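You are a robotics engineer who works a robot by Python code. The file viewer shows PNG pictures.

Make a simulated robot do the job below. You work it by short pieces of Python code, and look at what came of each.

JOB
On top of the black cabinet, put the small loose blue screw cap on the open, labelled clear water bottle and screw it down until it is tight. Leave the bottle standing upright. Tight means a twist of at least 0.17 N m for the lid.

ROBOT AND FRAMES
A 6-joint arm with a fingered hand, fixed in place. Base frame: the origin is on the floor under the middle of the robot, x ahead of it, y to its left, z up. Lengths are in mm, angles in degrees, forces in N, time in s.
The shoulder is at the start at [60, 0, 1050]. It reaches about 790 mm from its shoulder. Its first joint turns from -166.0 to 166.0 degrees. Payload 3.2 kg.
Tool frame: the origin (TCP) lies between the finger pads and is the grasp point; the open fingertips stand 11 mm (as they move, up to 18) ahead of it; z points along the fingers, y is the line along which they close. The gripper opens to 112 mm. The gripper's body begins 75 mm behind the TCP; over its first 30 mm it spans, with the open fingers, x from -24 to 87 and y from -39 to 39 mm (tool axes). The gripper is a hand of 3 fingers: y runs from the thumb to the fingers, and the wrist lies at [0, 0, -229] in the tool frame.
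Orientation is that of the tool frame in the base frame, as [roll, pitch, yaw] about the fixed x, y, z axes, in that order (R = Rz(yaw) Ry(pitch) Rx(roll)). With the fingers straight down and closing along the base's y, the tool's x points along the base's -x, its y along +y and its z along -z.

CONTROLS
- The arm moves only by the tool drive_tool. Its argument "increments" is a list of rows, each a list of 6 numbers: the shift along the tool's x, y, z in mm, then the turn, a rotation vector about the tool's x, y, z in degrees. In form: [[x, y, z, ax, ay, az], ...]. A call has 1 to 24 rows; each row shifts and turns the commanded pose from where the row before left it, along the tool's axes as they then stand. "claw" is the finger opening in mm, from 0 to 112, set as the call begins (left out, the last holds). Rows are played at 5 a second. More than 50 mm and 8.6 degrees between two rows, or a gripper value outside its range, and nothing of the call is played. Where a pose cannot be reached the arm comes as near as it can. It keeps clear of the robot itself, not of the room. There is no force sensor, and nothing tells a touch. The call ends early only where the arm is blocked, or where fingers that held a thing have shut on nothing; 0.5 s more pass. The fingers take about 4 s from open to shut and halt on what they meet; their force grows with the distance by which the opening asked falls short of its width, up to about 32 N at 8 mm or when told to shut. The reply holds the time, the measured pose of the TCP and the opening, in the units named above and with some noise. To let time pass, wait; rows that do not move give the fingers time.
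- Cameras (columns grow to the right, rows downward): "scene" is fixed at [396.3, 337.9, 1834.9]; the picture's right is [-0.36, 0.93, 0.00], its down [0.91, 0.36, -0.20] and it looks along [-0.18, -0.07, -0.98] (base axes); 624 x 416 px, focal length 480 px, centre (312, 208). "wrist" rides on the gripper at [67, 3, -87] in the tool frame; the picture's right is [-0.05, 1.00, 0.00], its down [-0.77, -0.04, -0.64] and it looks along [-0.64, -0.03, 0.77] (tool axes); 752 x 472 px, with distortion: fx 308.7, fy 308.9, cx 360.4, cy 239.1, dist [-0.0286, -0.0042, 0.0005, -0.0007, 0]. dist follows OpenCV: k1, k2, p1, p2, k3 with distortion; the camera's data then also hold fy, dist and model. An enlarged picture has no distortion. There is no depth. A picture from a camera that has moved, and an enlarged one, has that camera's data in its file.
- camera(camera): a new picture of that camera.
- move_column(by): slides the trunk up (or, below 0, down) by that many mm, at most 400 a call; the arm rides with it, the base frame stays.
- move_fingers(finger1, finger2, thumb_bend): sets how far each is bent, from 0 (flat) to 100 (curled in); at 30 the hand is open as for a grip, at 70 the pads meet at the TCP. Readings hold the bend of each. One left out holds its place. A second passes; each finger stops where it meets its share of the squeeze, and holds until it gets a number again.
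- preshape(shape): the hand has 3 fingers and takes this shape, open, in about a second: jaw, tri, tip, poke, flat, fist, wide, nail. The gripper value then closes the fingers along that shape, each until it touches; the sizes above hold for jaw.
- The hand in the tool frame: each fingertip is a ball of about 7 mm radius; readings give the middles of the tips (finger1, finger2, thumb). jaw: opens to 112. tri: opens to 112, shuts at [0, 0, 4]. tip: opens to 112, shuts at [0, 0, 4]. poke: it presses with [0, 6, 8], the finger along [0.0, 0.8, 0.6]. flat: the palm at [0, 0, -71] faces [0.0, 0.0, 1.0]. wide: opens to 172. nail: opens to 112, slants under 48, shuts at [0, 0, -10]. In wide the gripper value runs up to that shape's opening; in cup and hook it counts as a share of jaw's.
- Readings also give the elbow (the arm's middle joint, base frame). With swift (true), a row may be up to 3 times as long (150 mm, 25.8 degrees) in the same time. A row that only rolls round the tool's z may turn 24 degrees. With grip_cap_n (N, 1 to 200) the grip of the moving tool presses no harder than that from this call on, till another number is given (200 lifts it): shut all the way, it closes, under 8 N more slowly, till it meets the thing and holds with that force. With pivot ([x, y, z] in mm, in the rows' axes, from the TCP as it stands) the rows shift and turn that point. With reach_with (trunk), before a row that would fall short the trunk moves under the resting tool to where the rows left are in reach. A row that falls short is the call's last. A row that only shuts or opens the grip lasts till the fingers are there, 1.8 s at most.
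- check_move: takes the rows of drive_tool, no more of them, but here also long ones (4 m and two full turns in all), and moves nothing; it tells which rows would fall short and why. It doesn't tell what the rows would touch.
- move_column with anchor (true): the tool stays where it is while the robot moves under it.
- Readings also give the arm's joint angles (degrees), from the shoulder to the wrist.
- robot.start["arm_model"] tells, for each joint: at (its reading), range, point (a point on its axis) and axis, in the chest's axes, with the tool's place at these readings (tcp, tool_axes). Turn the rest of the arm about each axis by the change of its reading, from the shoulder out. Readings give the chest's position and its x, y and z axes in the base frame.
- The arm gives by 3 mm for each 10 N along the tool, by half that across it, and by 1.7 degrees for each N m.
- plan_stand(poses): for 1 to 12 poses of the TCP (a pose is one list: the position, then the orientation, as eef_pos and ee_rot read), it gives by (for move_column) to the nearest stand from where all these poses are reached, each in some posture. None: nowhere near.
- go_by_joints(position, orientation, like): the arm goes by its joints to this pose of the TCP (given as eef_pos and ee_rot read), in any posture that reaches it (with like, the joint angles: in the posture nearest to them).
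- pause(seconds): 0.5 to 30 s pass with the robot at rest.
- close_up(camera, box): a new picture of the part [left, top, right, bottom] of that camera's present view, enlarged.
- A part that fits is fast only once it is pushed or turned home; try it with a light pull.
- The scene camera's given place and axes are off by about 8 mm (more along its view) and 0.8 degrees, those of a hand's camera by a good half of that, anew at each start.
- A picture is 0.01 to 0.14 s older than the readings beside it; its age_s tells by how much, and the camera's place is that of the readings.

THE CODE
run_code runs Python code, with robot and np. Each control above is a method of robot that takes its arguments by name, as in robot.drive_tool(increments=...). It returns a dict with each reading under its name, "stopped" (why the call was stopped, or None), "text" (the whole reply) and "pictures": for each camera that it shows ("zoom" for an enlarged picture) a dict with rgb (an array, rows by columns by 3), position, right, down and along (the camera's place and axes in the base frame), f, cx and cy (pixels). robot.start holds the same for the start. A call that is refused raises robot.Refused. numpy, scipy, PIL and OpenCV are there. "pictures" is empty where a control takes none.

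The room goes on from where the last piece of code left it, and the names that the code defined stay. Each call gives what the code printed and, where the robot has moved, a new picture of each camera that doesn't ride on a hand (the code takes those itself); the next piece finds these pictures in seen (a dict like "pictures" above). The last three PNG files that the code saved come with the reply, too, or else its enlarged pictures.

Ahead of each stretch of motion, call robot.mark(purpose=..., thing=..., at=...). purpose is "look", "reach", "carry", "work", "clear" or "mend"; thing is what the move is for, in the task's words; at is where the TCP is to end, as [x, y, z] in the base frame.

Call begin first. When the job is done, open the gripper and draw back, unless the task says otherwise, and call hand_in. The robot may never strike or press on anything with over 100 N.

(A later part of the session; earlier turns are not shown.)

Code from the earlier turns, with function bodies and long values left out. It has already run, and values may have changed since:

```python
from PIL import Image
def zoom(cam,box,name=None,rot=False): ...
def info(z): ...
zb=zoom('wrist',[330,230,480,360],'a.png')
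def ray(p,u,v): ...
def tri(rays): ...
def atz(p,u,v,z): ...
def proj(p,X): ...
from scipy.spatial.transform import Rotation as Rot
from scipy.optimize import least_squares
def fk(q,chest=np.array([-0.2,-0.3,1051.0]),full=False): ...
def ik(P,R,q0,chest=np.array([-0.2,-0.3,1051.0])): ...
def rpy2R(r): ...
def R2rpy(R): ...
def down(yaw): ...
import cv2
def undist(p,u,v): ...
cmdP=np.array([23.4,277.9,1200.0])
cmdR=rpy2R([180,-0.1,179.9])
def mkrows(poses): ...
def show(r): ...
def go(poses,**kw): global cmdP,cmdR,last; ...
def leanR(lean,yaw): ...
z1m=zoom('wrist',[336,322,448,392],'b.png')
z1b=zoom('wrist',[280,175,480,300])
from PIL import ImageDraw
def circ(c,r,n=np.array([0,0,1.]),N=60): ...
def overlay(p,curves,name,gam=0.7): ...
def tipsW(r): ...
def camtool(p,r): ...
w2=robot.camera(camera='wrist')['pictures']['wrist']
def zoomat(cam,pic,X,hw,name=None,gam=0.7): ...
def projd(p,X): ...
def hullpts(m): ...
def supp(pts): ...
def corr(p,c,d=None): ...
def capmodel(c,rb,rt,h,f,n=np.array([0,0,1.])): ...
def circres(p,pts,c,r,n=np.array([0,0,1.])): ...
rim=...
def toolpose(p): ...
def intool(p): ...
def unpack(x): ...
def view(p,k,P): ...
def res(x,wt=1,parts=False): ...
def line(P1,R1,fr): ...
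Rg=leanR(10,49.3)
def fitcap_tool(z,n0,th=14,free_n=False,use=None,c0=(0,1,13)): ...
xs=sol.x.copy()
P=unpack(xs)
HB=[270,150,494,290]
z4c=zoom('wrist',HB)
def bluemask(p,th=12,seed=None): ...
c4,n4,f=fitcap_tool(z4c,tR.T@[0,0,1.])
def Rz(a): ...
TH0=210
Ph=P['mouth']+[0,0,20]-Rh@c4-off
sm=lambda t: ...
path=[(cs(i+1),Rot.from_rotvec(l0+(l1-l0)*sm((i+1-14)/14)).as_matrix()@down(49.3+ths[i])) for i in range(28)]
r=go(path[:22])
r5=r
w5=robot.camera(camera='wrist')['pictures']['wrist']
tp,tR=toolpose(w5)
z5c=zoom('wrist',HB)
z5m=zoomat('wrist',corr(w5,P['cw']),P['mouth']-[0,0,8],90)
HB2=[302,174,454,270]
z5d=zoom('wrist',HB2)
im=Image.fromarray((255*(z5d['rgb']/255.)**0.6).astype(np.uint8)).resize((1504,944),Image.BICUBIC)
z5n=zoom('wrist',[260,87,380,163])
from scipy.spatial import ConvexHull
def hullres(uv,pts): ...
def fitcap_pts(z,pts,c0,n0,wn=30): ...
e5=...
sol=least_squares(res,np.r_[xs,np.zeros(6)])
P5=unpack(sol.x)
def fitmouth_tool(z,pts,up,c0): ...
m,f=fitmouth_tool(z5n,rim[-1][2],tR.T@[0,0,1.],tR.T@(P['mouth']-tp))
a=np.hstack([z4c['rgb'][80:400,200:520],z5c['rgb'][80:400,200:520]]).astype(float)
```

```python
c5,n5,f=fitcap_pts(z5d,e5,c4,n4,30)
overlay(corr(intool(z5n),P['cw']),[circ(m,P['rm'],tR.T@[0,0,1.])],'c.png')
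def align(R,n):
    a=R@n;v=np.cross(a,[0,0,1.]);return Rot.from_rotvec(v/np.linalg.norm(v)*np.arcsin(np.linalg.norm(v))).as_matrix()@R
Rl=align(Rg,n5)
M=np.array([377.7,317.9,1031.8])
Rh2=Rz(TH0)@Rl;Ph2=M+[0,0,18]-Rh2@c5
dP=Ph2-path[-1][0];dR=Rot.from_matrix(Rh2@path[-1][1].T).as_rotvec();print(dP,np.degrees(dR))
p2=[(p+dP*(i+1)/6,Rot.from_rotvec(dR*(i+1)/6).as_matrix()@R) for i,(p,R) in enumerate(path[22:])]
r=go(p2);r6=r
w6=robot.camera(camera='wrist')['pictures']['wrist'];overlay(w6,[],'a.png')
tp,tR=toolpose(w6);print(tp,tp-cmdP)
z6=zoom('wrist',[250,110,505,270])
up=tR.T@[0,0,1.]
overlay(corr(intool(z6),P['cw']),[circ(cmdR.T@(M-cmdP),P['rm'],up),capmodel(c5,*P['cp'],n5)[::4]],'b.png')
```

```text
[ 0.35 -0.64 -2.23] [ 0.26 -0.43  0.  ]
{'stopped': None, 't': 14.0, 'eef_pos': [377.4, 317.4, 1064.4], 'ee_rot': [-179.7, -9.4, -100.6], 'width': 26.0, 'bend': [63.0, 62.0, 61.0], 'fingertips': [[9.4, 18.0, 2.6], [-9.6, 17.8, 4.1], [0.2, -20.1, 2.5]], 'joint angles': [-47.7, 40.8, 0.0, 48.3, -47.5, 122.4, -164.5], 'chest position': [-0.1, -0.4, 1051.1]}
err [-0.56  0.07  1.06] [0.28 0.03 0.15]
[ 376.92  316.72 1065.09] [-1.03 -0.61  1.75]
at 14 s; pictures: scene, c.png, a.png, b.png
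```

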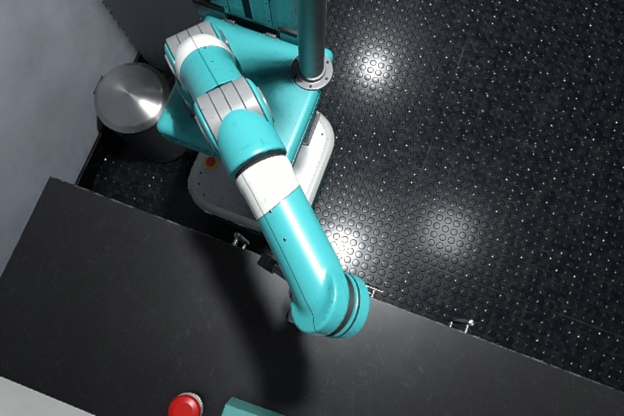

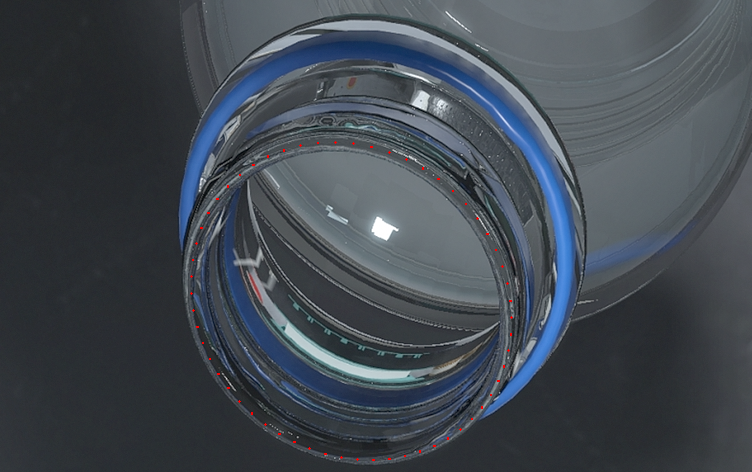

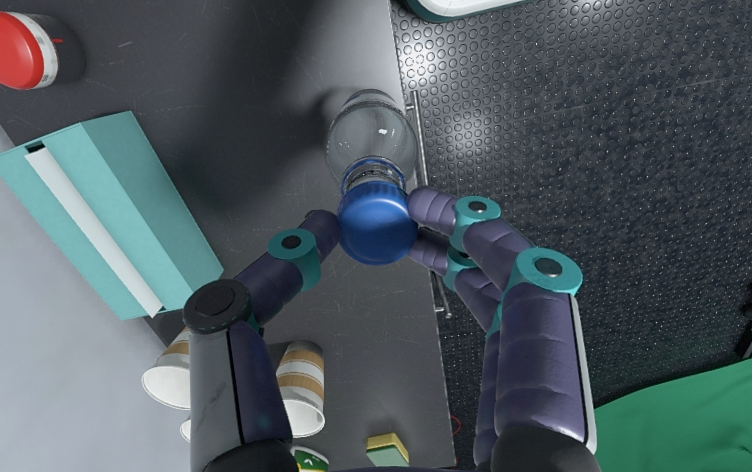

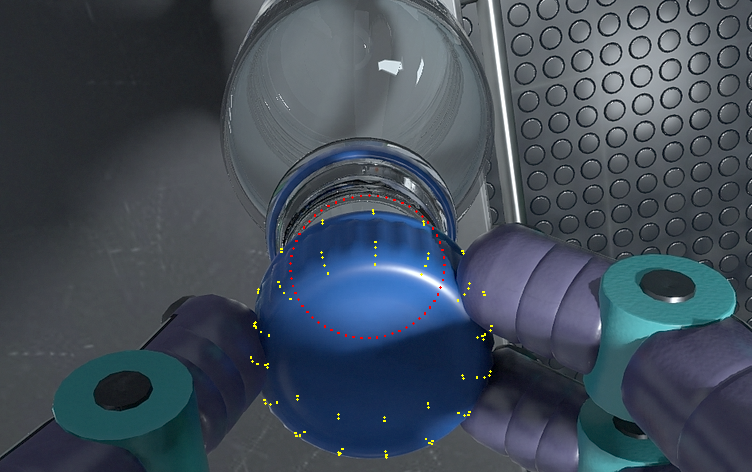

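```python
tp5,tR5=toolpose(w5);up5=tR5.T@[0,0,1.]
fl5=np.array([(186,165),(205,108),(250,52),(300,25),(352,15),(420,25),(480,55),(540,114),(575,180),(587,245),(580,300),(560,347)],float)
fl1=np.array([(194,178),(207,137),(250,92),(310,61),(385,47),(450,57),(505,88),(531,140),(200,208)],float)
m1=least_squares(lambda x:circres(view(z1m,1,P),rim[0][2],x,P['rm']),P['mouth']).x
s=least_squares(lambda x:np.r_[circres(corr(intool(z5n),P['cw']),fl5,m-up5*x[0],x[1],up5),circres(view(z1m,1,P),fl1,m1-[0,0,x[0]],x[1])],[19,17]);print(s.x,s.fun);FD,FR=s.x
z6n=zoom('wrist',[322,146,426,212])
overlay(corr(intool(z6n),P['cw']),[circ(cmdR.T@(M-cmdP),P['rm'],up),circ(cmdR.T@(M-cmdP)-up*FD,FR,up)],'b.png')
```

```text
[16.41 16.41] [ 2.67  2.81  3.38  1.82  0.3  -3.04 -5.76 -7.08 -5.04 -2.2  -0.42  1.53  1.29  1.11  1.19  2.43  3.46  1.41  0.94  3.23  0.58]
at 14 s; pictures: b.png
```

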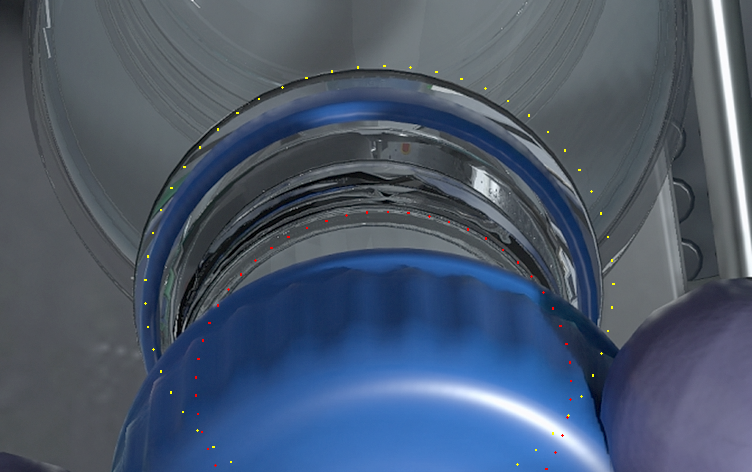

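```python
fl6=np.array([(134,290),(145,225),(175,170),(225,118),(290,82),(375,69),(450,82),(520,122),(570,180),(598,250),(603,300)],float)
rm6=np.array([(215,300),(250,263),(300,231),(375,215),(440,226),(500,260)],float)
q=corr(intool(z6n),P['cw']);m0=cmdR.T@(M-cmdP)
s=least_squares(lambda x:np.r_[circres(q,fl6,x-up*FD,FR,up),circres(q,rm6,x,P['rm'],up),3*(x-m0)@up],m0);m6=s.x;print(s.fun)
d=cmdR@(m6-c5);print('mouth - cap bottom',d)
M=cmdP+cmdR@m6;print(M)
Pset=M+[0,0,-8]-cmdR@c5
p3=[(np.r_[cmdP[:2]+(Pset-cmdP)[:2]*a,cmdP[2]+(Pset-cmdP)[2]*b],cmdR) for a,b in [(.6,.2),(1,.42),(1,.6),(1,.74),(1,.85),(1,.94),(1,1)]]
r=go(p3);r7=r
def look(tag=''):
    global wl,zl,zn,tp,tR
    wl=robot.camera(camera='wrist')['pictures']['wrist'];overlay(wl,[],'a.png')
    tp,tR=toolpose(wl);print('cam-cmd',tp-cmdP,np.degrees(Rot.from_matrix(tR@cmdR.T).as_rotvec()),'fk-cmd',fk(last['joint angles'],np.array(last['chest position']))[0]-cmdP)
    zl=zoom('wrist',[250,80,505,240]);overlay(zl,[],'b.png')
    zn=zoom('wrist',[290,160,466,270]);overlay(corr(intool(zn),P['cw']),[capmodel(c5,*P['cp'],n5)[::4]],'c.png')
    LOG.append(dict(tag=tag,w=wl,zl=zl,zn=zn,P=cmdP.copy(),R=cmdR.copy(),r=last))
LOG=[];look('set')
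```

```text
[ 0.8   1.35 -0.26  0.31  1.72  0.97  0.75 -1.03 -2.06 -1.1   0.6  -2.03 -3.   -0.81  0.99  0.95  0.88  0.1 ]
mouth - cap bottom [  0.76   0.09 -17.97]
[ 378.46  317.99 1031.83]
{'stopped': None, 't': 15.8, 'eef_pos': [379.0, 318.8, 1039.1], 'ee_rot': [-179.6, -9.3, -100.7], 'width': 25.7, 'bend': [62.0, 62.0, 61.0], 'fingertips': [[10.0, 18.3, 3.5], [-9.6, 17.8, 4.1], [0.2, -20.1, 2.5]], 'joint angles': [-47.7, 40.5, 0.0, 54.4, -42.6, 113.8, -158.9], 'chest position': [-0.2, -0.4, 1051.1]}
err [0.28 1.38 1.73] [ 0.36 -0.09  0.07]
cam-cmd [-0.89  1.33  2.85] [ 0.36  0.02 -0.15] fk-cmd [-1.23  1.04  2.5 ]
at 16 s; pictures: scene, a.png, b.png, c.png
```

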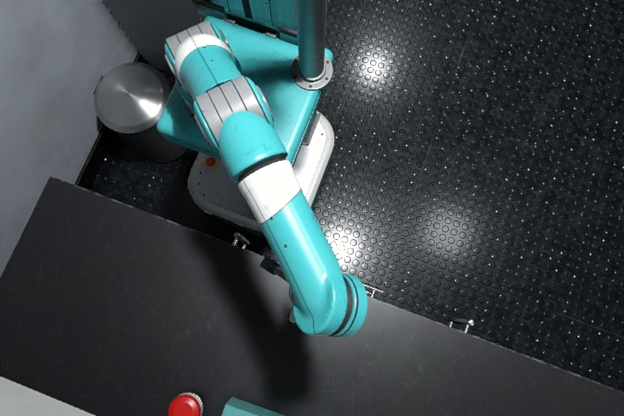

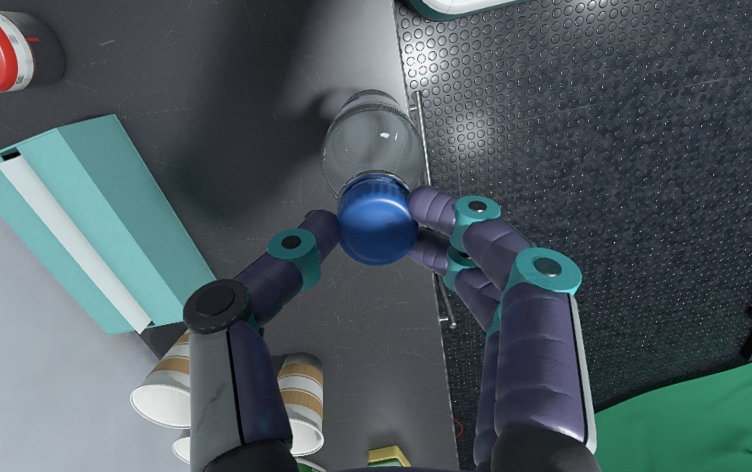

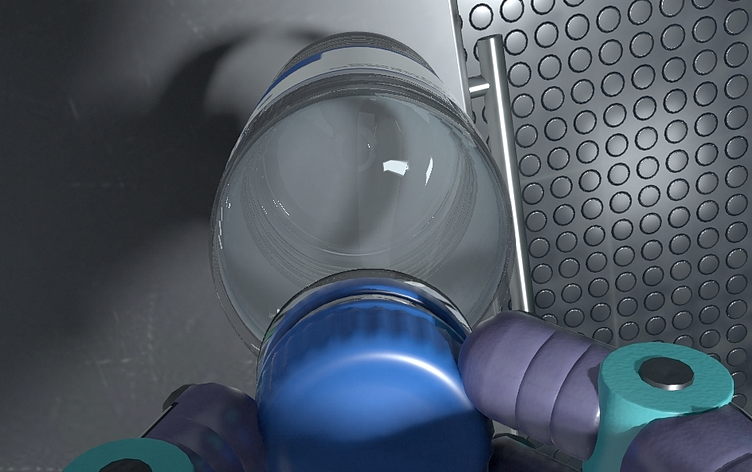

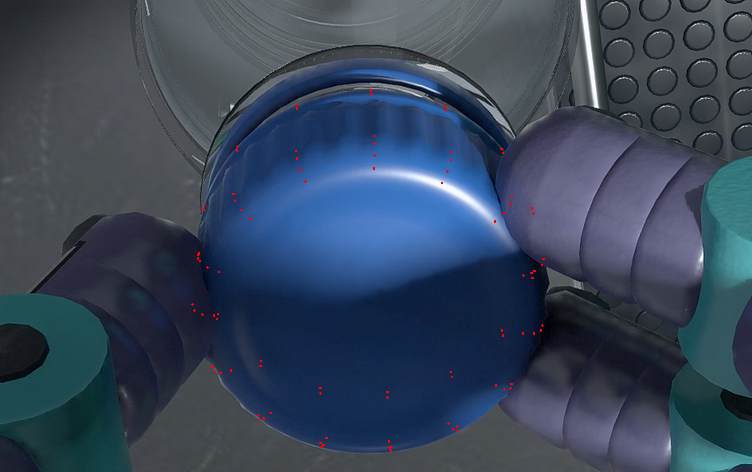

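```python
def unwrap(p,ctr,rad_,z0,z1,H=160,W=1440):
    a=np.radians(np.arange(W)*360/W);zz=np.linspace(z1,z0,H);A,Z=np.meshgrid(a,zz)
    X=np.c_[ctr[0]+rad_*np.cos(A).ravel(),ctr[1]+rad_*np.sin(A).ravel(),Z.ravel()]
    uv=(projd(p,X)-0.5).astype(np.float32).reshape(H,W,2)
    im=cv2.remap(p['rgb'],uv[...,0],uv[...,1],cv2.INTER_LINEAR)
    vis=((p['position'][0]-X[:,0])*np.cos(A).ravel()+(p['position'][1]-X[:,1])*np.sin(A).ravel()>0).reshape(H,W)
    im[~vis]=0;return im
def labelzoom(): return zoom('wrist',[315,80,435,140])
def sheet(L,name):
    im=Image.fromarray((255*(np.vstack(L)/255.)**.7).astype(np.uint8));d=ImageDraw.Draw(im)
    for a in range(0,360,20): d.line([a*4,0,a*4,8],fill='yellow');d.text((a*4+2,8),str(a),fill='yellow')
    im.save(name)
def uw(z): return unwrap(corr(z,P['cw']),[376.85,318.5],29.5,870,950)
lz=labelzoom();LOG[-1]['lz']=lz
REF=np.maximum(uw(zb),0);REF2=uw(z1b);REF3=uw(w2)
sheet([REF,REF2,REF3,uw(lz)],'a.png');overlay(lz,[],'b.png')
fl7=np.array([(200,215),(208,168),(240,107),(290,64),(370,45),(440,59),(490,93),(516,130)],float)
q=corr(intool(zn),P['cw']);up=tR.T@[0,0,1.]
s=least_squares(lambda x:circres(q,fl7,c5+up*(x[0]-FD)+[0,x[1],0],FR,up),[7,0]);print(s.x,s.fun)
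```

```text
[5.23 0.21] [ 6.63  0.11 -2.21  0.32  0.55  1.58  2.45  2.53]
at 16 s; pictures: a.png, b.png
```

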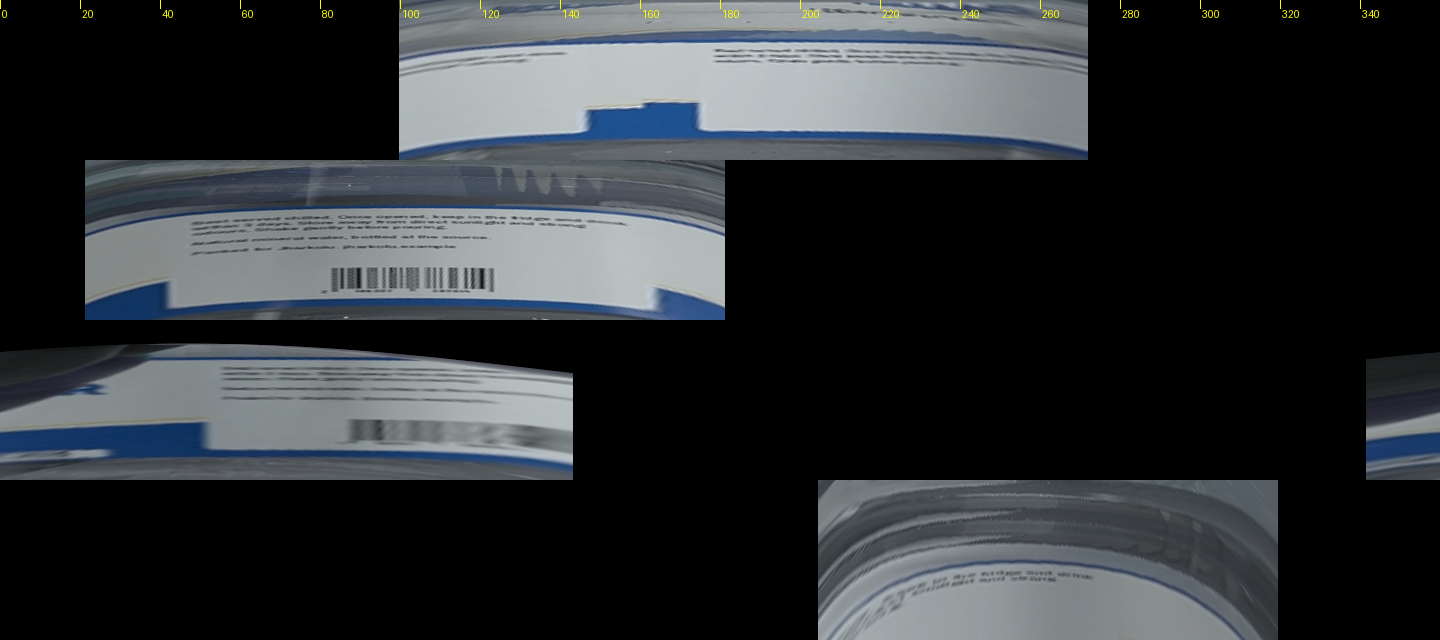

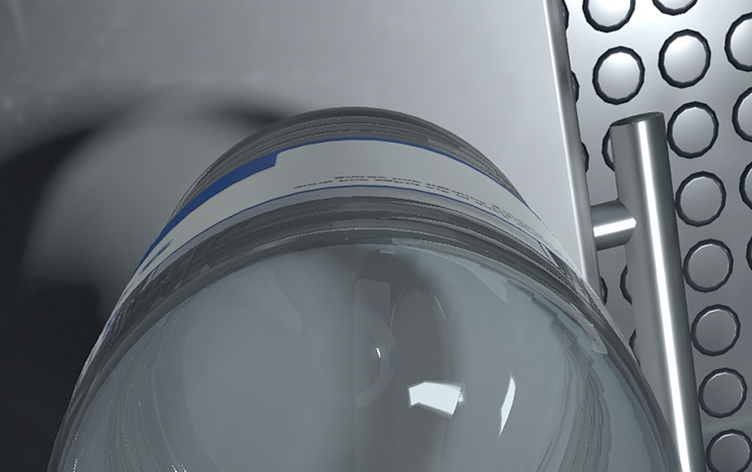

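```python
def uw(z): return unwrap(corr(z,P['cw']),[376.85,318.5],32.7,875,955)
REF=uw(zb);REF2=uw(z1b);REF3=uw(w2);REF4=uw(lz)
TH=TH0;DZ=-8.0
def screwposes(th1,dz1,step=8.3,M1=None):
    n=int(np.ceil(abs(th1-TH)/step));out=[];M1=M if M1 is None else M1
    for i in range(1,n+1):
        f=i/n;R=Rz(TH+(th1-TH)*f)@Rl;out.append((M+(M1-M)*f+[0,0,DZ+(dz1-DZ)*f]-R@c5,R))
    return out
def screw(th1,dz1,step=8.3,M1=None,**kw):
    global TH,DZ,M
    r=go(screwposes(th1,dz1,step,M1),**kw);TH,DZ=th1,dz1
    if M1 is not None: M=M1
    return r
M1=np.array([378.0,317.8,M[2]])
robot.mark(purpose='work',thing='blue screw cap',at=screwposes(50,-9.8,M1=M1)[-1][0].tolist())
r=screw(50,-9.8,M1=M1);look('50')
lz=labelzoom();LOG[-1]['lz']=lz;sheet([REF,REF2,REF3,REF4,uw(lz)],'a.png')
```

```text
{'stopped': None, 't': 20.3, 'eef_pos': [376.7, 319.3, 1036.2], 'ee_rot': [-179.8, -9.5, 99.3], 'width': 24.7, 'bend': [63.0, 62.0, 61.0], 'fingertips': [[9.8, 17.3, 3.8], [-9.6, 17.8, 4.1], [0.2, -20.1, 2.5]], 'joint angles': [-40.9, 27.9, 0.0, 76.7, -15.4, 83.7, 5.0], 'chest position': [-0.3, -0.4, 1051.1]}
err [-0.86  1.05  0.63] [-0.14 -0.2   0.04]
cam-cmd [-0.16  1.07  2.06] [-0.02 -0.17 -0.11] fk-cmd [0.39 0.41 2.57]
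at 20 s; pictures: scene, b.png, c.png, a.png
```

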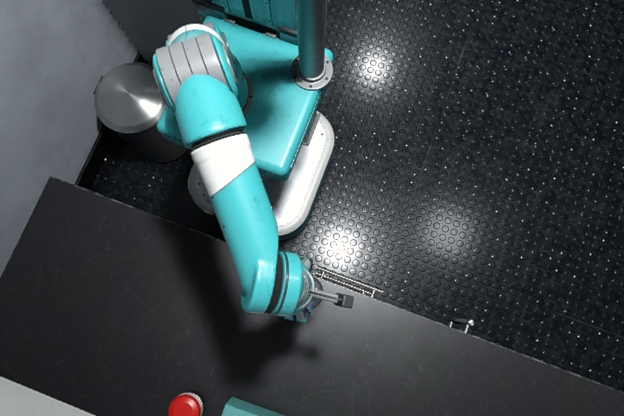

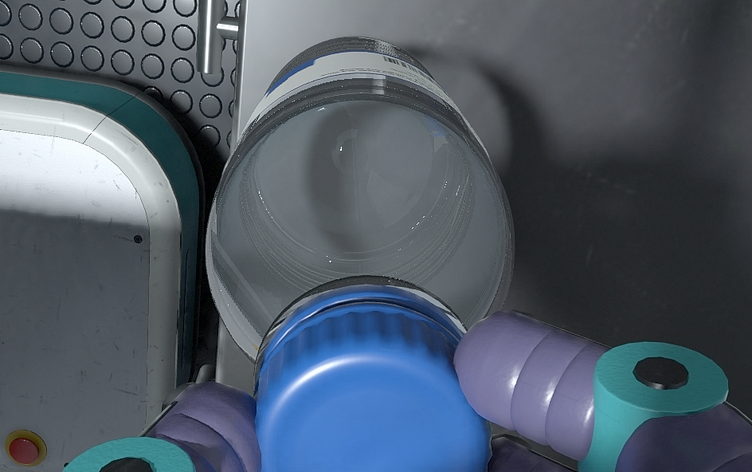

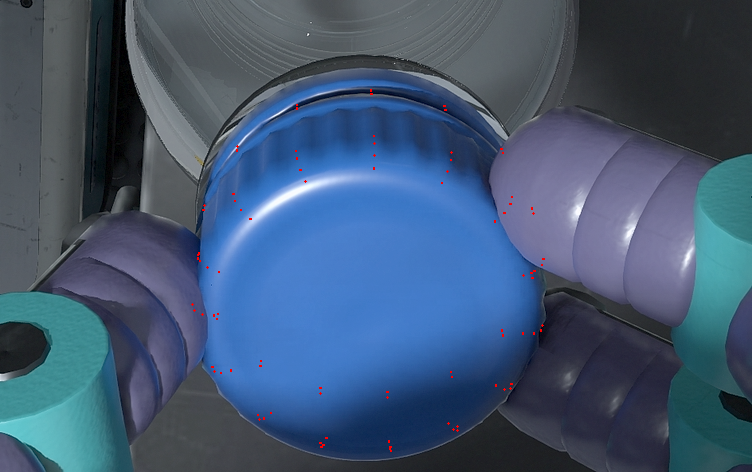

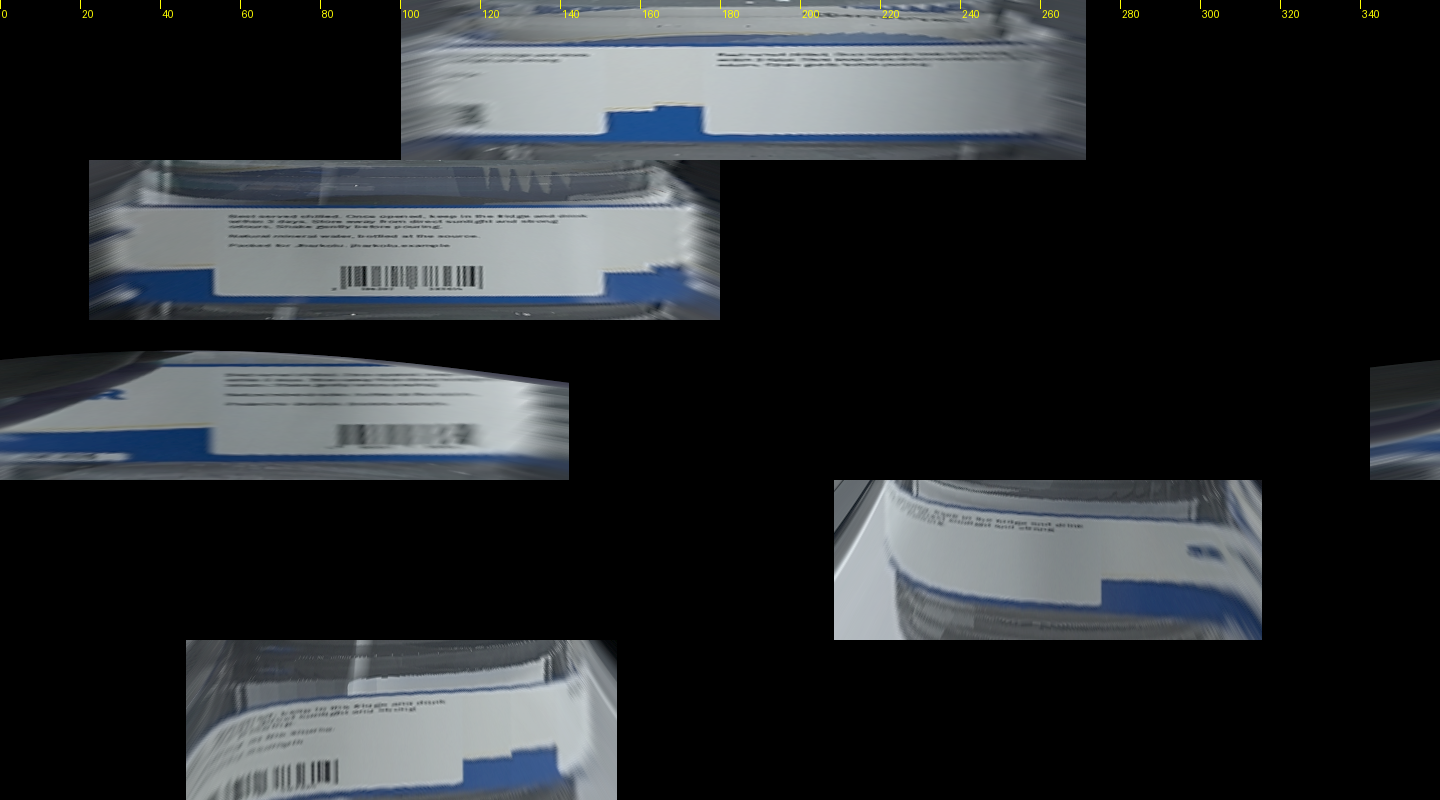

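```python
lz2=zoom('wrist',[300,85,450,179])
def bcurves(ctr,tilt=np.array([0,0,1.])):
    c=np.r_[ctr,820.]
    return [circ(c+tilt*(884.5-820),32.7,tilt,120),circ(c+tilt*(932.7-820),32.7,tilt,120)]
def big(p,curves,name,s=2,gam=.7):
    q=dict(p);q['rgb']=cv2.resize(p['rgb'],None,fx=s,fy=s,interpolation=cv2.INTER_CUBIC);q['f']=p['f']*s;q['cx']=p['cx']*s;q['cy']=p['cy']*s
    overlay(q,curves,name,gam)
big(corr(lz2,P['cw']),bcurves([376.85,318.5]),'a.png')
ss=zoom('scene',[270,267,348,319]);overlay(ss,[],'b.png')
overlay(wl,[],'c.png')
```

```text
at 20 s; pictures: a.png, b.png, c.png
```

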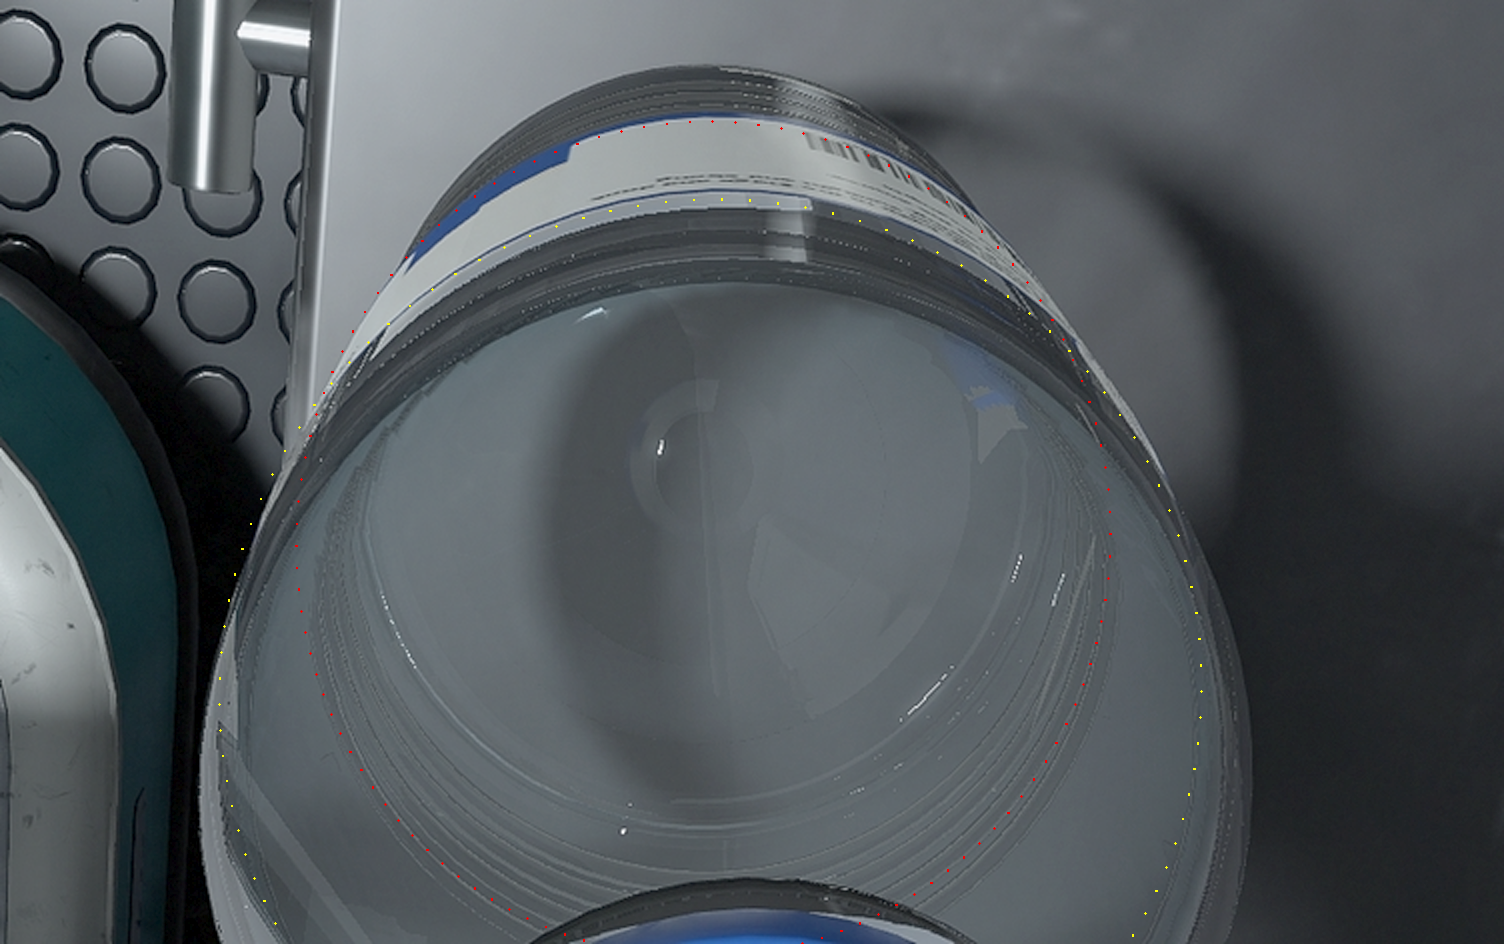

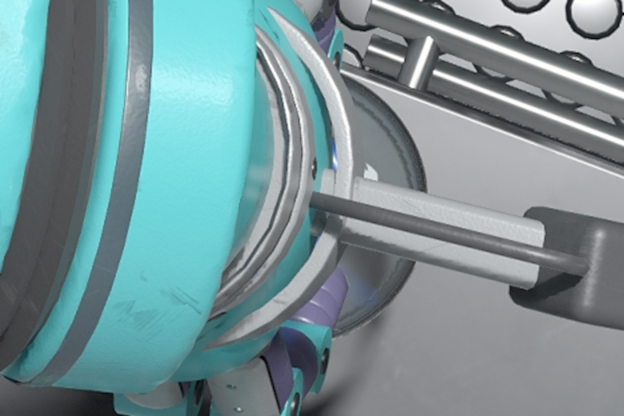

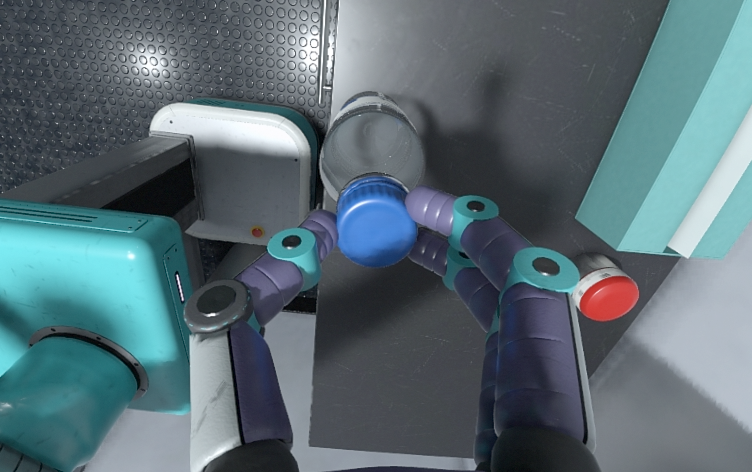

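```python
def screw2(segs,**kw):
    global TH,DZ
    ps=[]
    for th,dz,step in segs:
        ps+=screwposes(th,dz,step);TH,DZ=th,dz
    return go(ps,**kw)
robot.mark(purpose='work',thing='blue screw cap',at=screwposes(-10,-14.5)[-1][0].tolist())
r=screw2([(48,-14,1),(-10,-14.5,8.3)]);look('-10')
lz=labelzoom();LOG[-1]['lz']=lz;sheet([REF2,REF3,REF4]+[uw(l['lz']) for l in LOG[-2:]],'a.png')
```

```text
{'stopped': None, 't': 22.6, 'eef_pos': [378.4, 320.3, 1034.6], 'ee_rot': [-179.8, -9.5, 39.4], 'width': 25.0, 'bend': [63.0, 63.0, 61.0], 'fingertips': [[9.8, 17.3, 3.8], [-9.7, 18.1, 2.7], [-0.6, -19.1, 2.8]], 'joint angles': [-45.6, 24.6, 0.0, 82.6, -21.7, 74.5, 75.7], 'chest position': [-0.5, -0.7, 1051.1]}
err [0.23 1.9  3.73] [-0.24  0.02  0.14]
cam-cmd [-0.68  1.52  5.2 ] [-0.15 -0.01 -0.06] fk-cmd [-0.57  1.35  4.71]
at 23 s; pictures: scene, b.png, c.png, a.png
```

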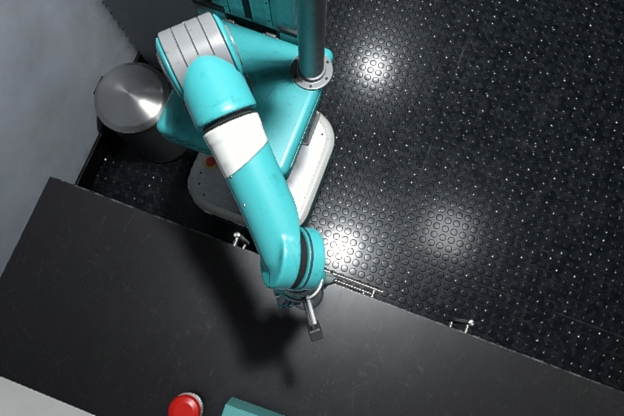

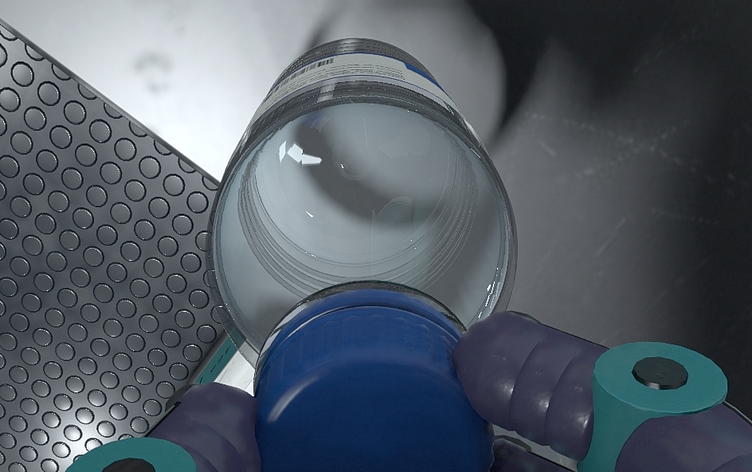

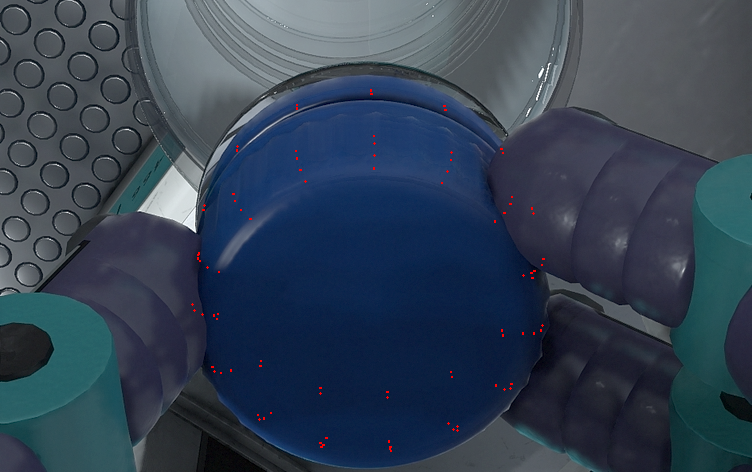

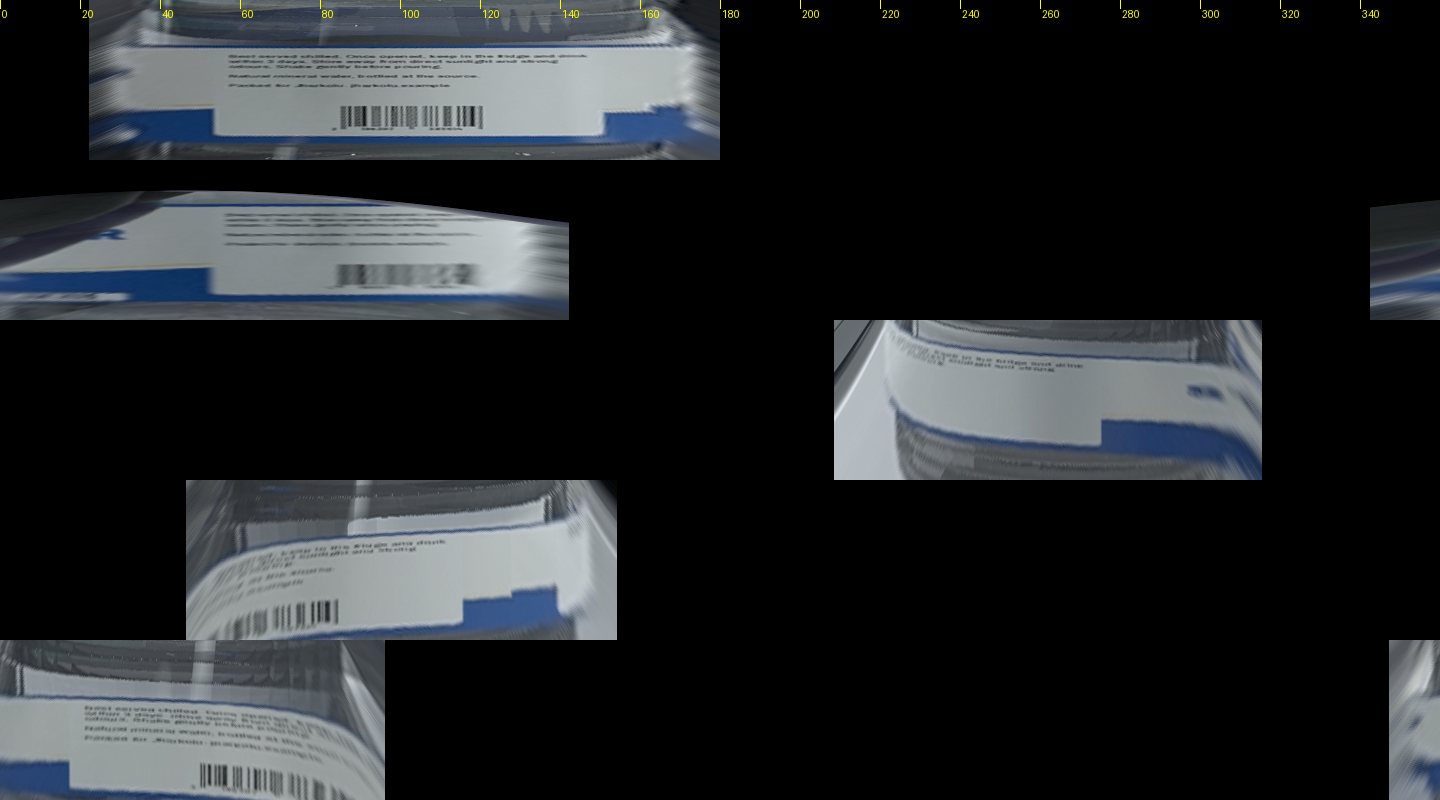

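```python
M1=M+np.array([0,-0.3,0])
q,e=ik(*screwposes(-106,-16)[-1],[-50,33,0,65,-40,100,160]);print(q)
robot.mark(purpose='work',thing='blue screw cap',at=screwposes(-106,-16)[-1][0].tolist())
r=screw(-106,-16,M1=M1);look('-106')
lz=labelzoom();LOG[-1]['lz']=lz;sheet([REF2,REF3,REF4]+[uw(l['lz']) for l in LOG[-2:]],'a.png')
```

```text
[-49.67  34.51   0.    67.41 -38.85  96.67 168.83]
{'stopped': None, 't': 25.4, 'eef_pos': [377.2, 318.0, 1033.1], 'ee_rot': [-179.2, -9.5, -56.5], 'width': 25.0, 'bend': [63.0, 63.0, 61.0], 'fingertips': [[9.8, 17.3, 3.8], [-9.7, 18.1, 2.7], [-0.6, -19.1, 2.8]], 'joint angles': [-49.8, 34.1, 0.0, 67.0, -39.0, 97.1, 168.5], 'chest position': [-0.4, -0.7, 1051.0]}
err [-1.38  0.73  3.73] [ 0.37 -0.26  0.34]
cam-cmd [-0.94  0.42  6.62] [ 0.5  -0.25  0.1 ] fk-cmd [-0.62  1.11  5.01]
at 25 s; pictures: scene, b.png, c.png, a.png
```

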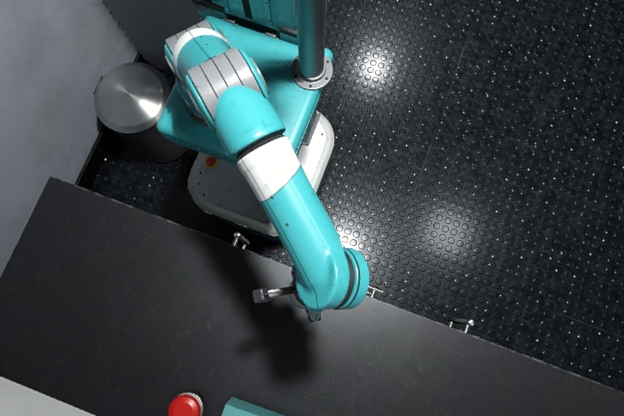

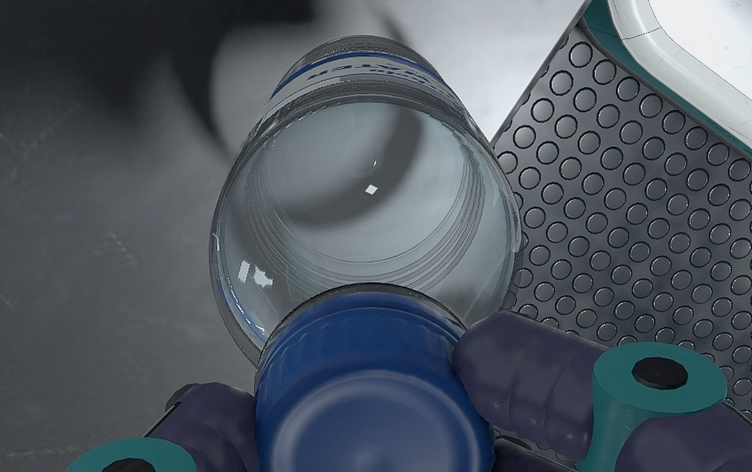

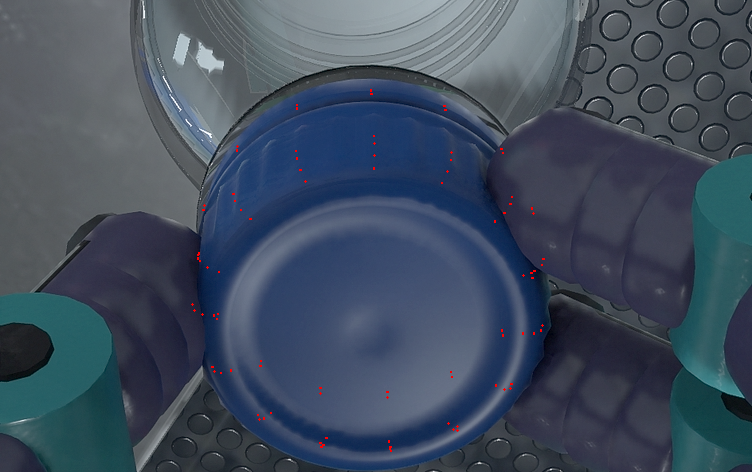

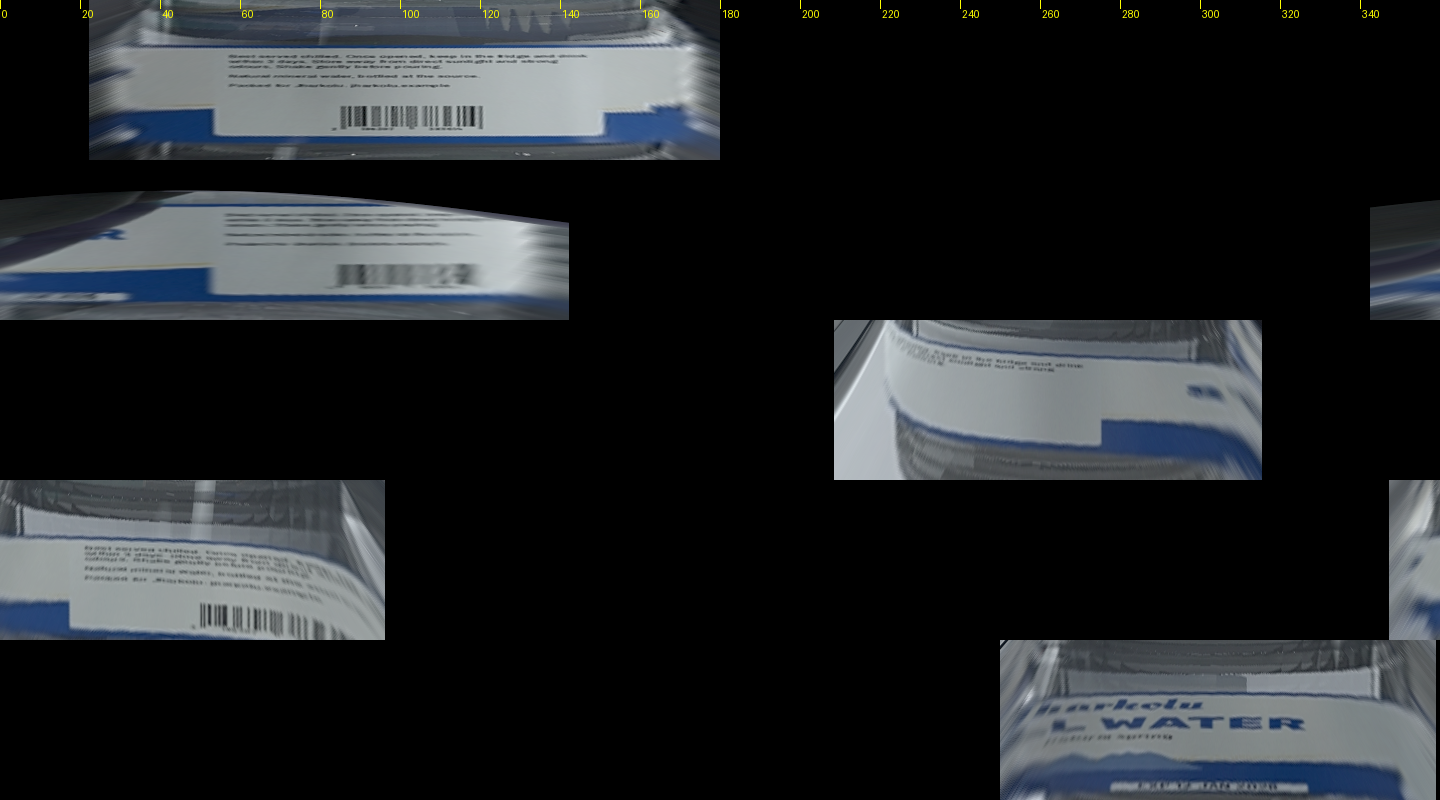

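```python
z8d=zoom('wrist',[298,170,458,272]);big(corr(intool(z8d),P['cw']),[],'a.png',gam=.55)
lz2=zoom('wrist',[300,85,450,179]);big(corr(lz2,P['cw']),bcurves([376.85,318.5]),'b.png')
```

```text
at 25 s; pictures: a.png, b.png
```

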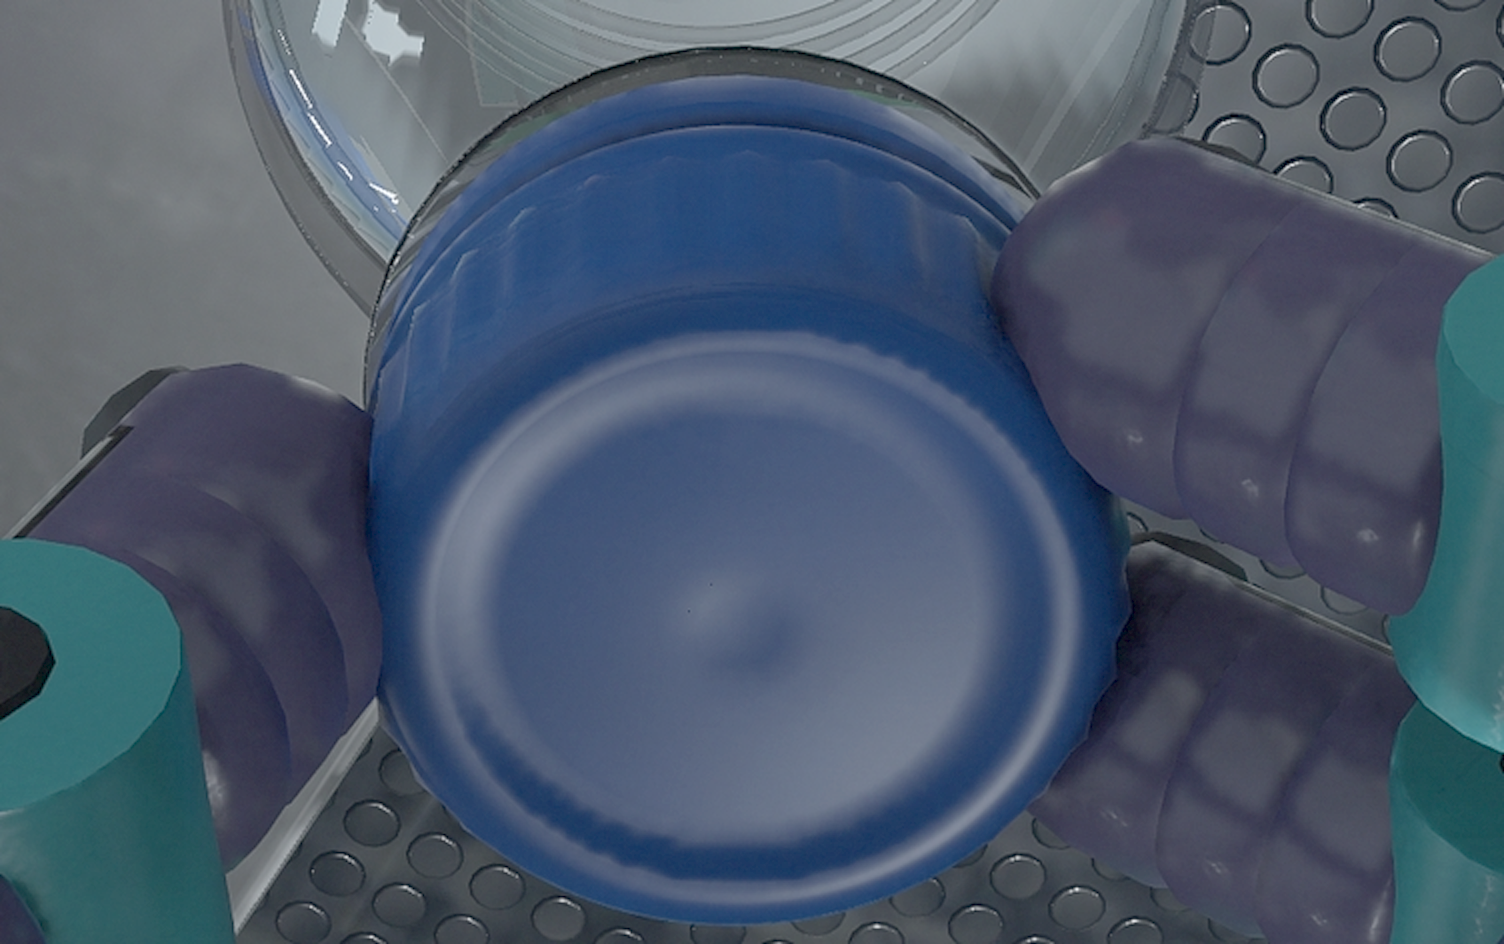

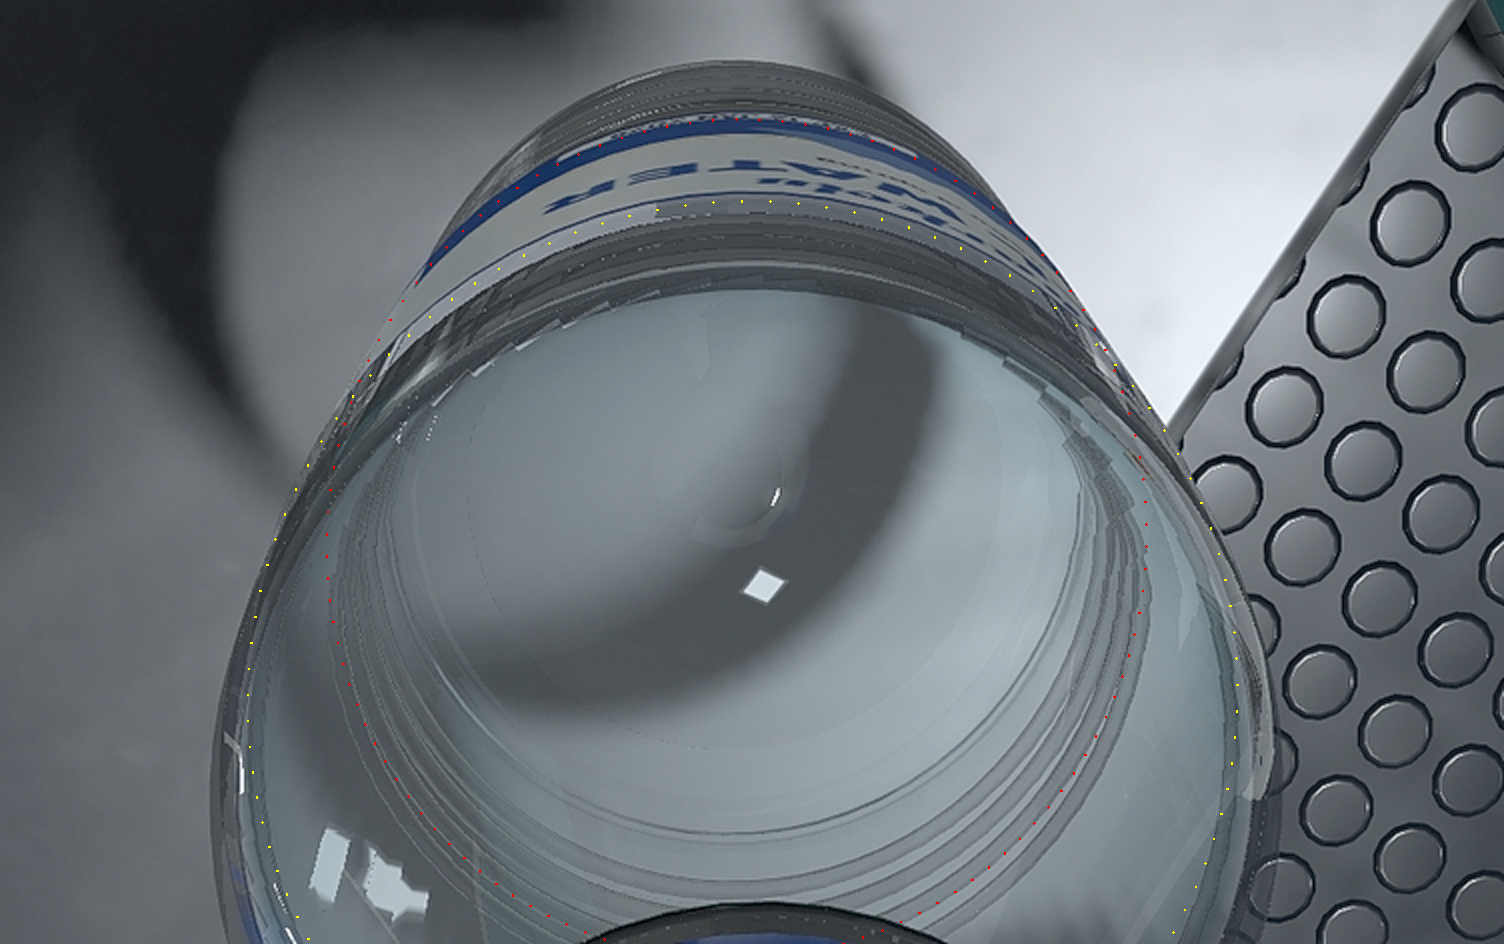

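```python
e8=np.array([(372,410),(385,345),(430,260),(500,195),(600,146),(740,124),(850,137),(940,178),(1000,226),(1127,530),(1131,605),(1117,678),(1087,740),(1040,795),(975,852),(880,900),(740,925),(620,908),(530,870),(465,826),(415,768)])/2
c8,n8,f=fitcap_pts(z8d,e8,c5,n5,60);print(c8,n8,f,c5,n5)
d=cmdR@(c8-c5);print('shift in base',d)
c5old=c5.copy();c5=c8;M=M+np.r_[d[:2],0];DZ+=d[2];print(M,DZ)
DZN=DZ+4.3
robot.mark(purpose='work',thing='blue screw cap',at=screwposes(-26,DZN+.7)[-1][0].tolist())
r=screw2([(-105.99,DZN+.7,0.005),(-26,DZN+.7,8.3)]);look('back')
lz=labelzoom();LOG[-1]['lz']=lz;sheet([REF2,REF3,REF4]+[uw(l['lz']) for l in LOG[-2:]],'a.png')
```

```text
[-2.1   0.46 10.27] [ 0.17 -0.02 -0.99] [-2.42  0.38  2.73  2.14  0.6  -0.57  0.59 -1.08 -2.66 -1.53  0.4   2.16  1.51 -0.77 -0.12  0.38  0.84  0.17 -0.68 -0.36 -1.84 -0.   -0.7 ] [-2.78  0.45 13.26] [ 0.17 -0.01 -0.99]
shift in base [ 0.06 -0.16  3.07]
[ 378.06  317.34 1031.83] -12.934814807073982
{'stopped': None, 't': 28.4, 'eef_pos': [377.4, 319.2, 1034.5], 'ee_rot': [-179.4, -9.6, 23.2], 'width': 24.2, 'bend': [63.0, 62.0, 61.0], 'fingertips': [[9.8, 17.3, 3.8], [-9.5, 18.2, 4.4], [0.1, -19.6, 3.3]], 'joint angles': [-46.8, 24.6, 0.0, 82.4, -24.8, 75.4, 93.8], 'chest position': [0.9, 0.6, 1050.6]}
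err [-0.82  1.36  0.13] [0.17 0.15 0.  ]
cam-cmd [-0.65  1.15  2.84] [ 0.19  0.19 -0.1 ] fk-cmd [0.07 1.63 1.65]
at 28 s; pictures: scene, b.png, c.png, a.png
```

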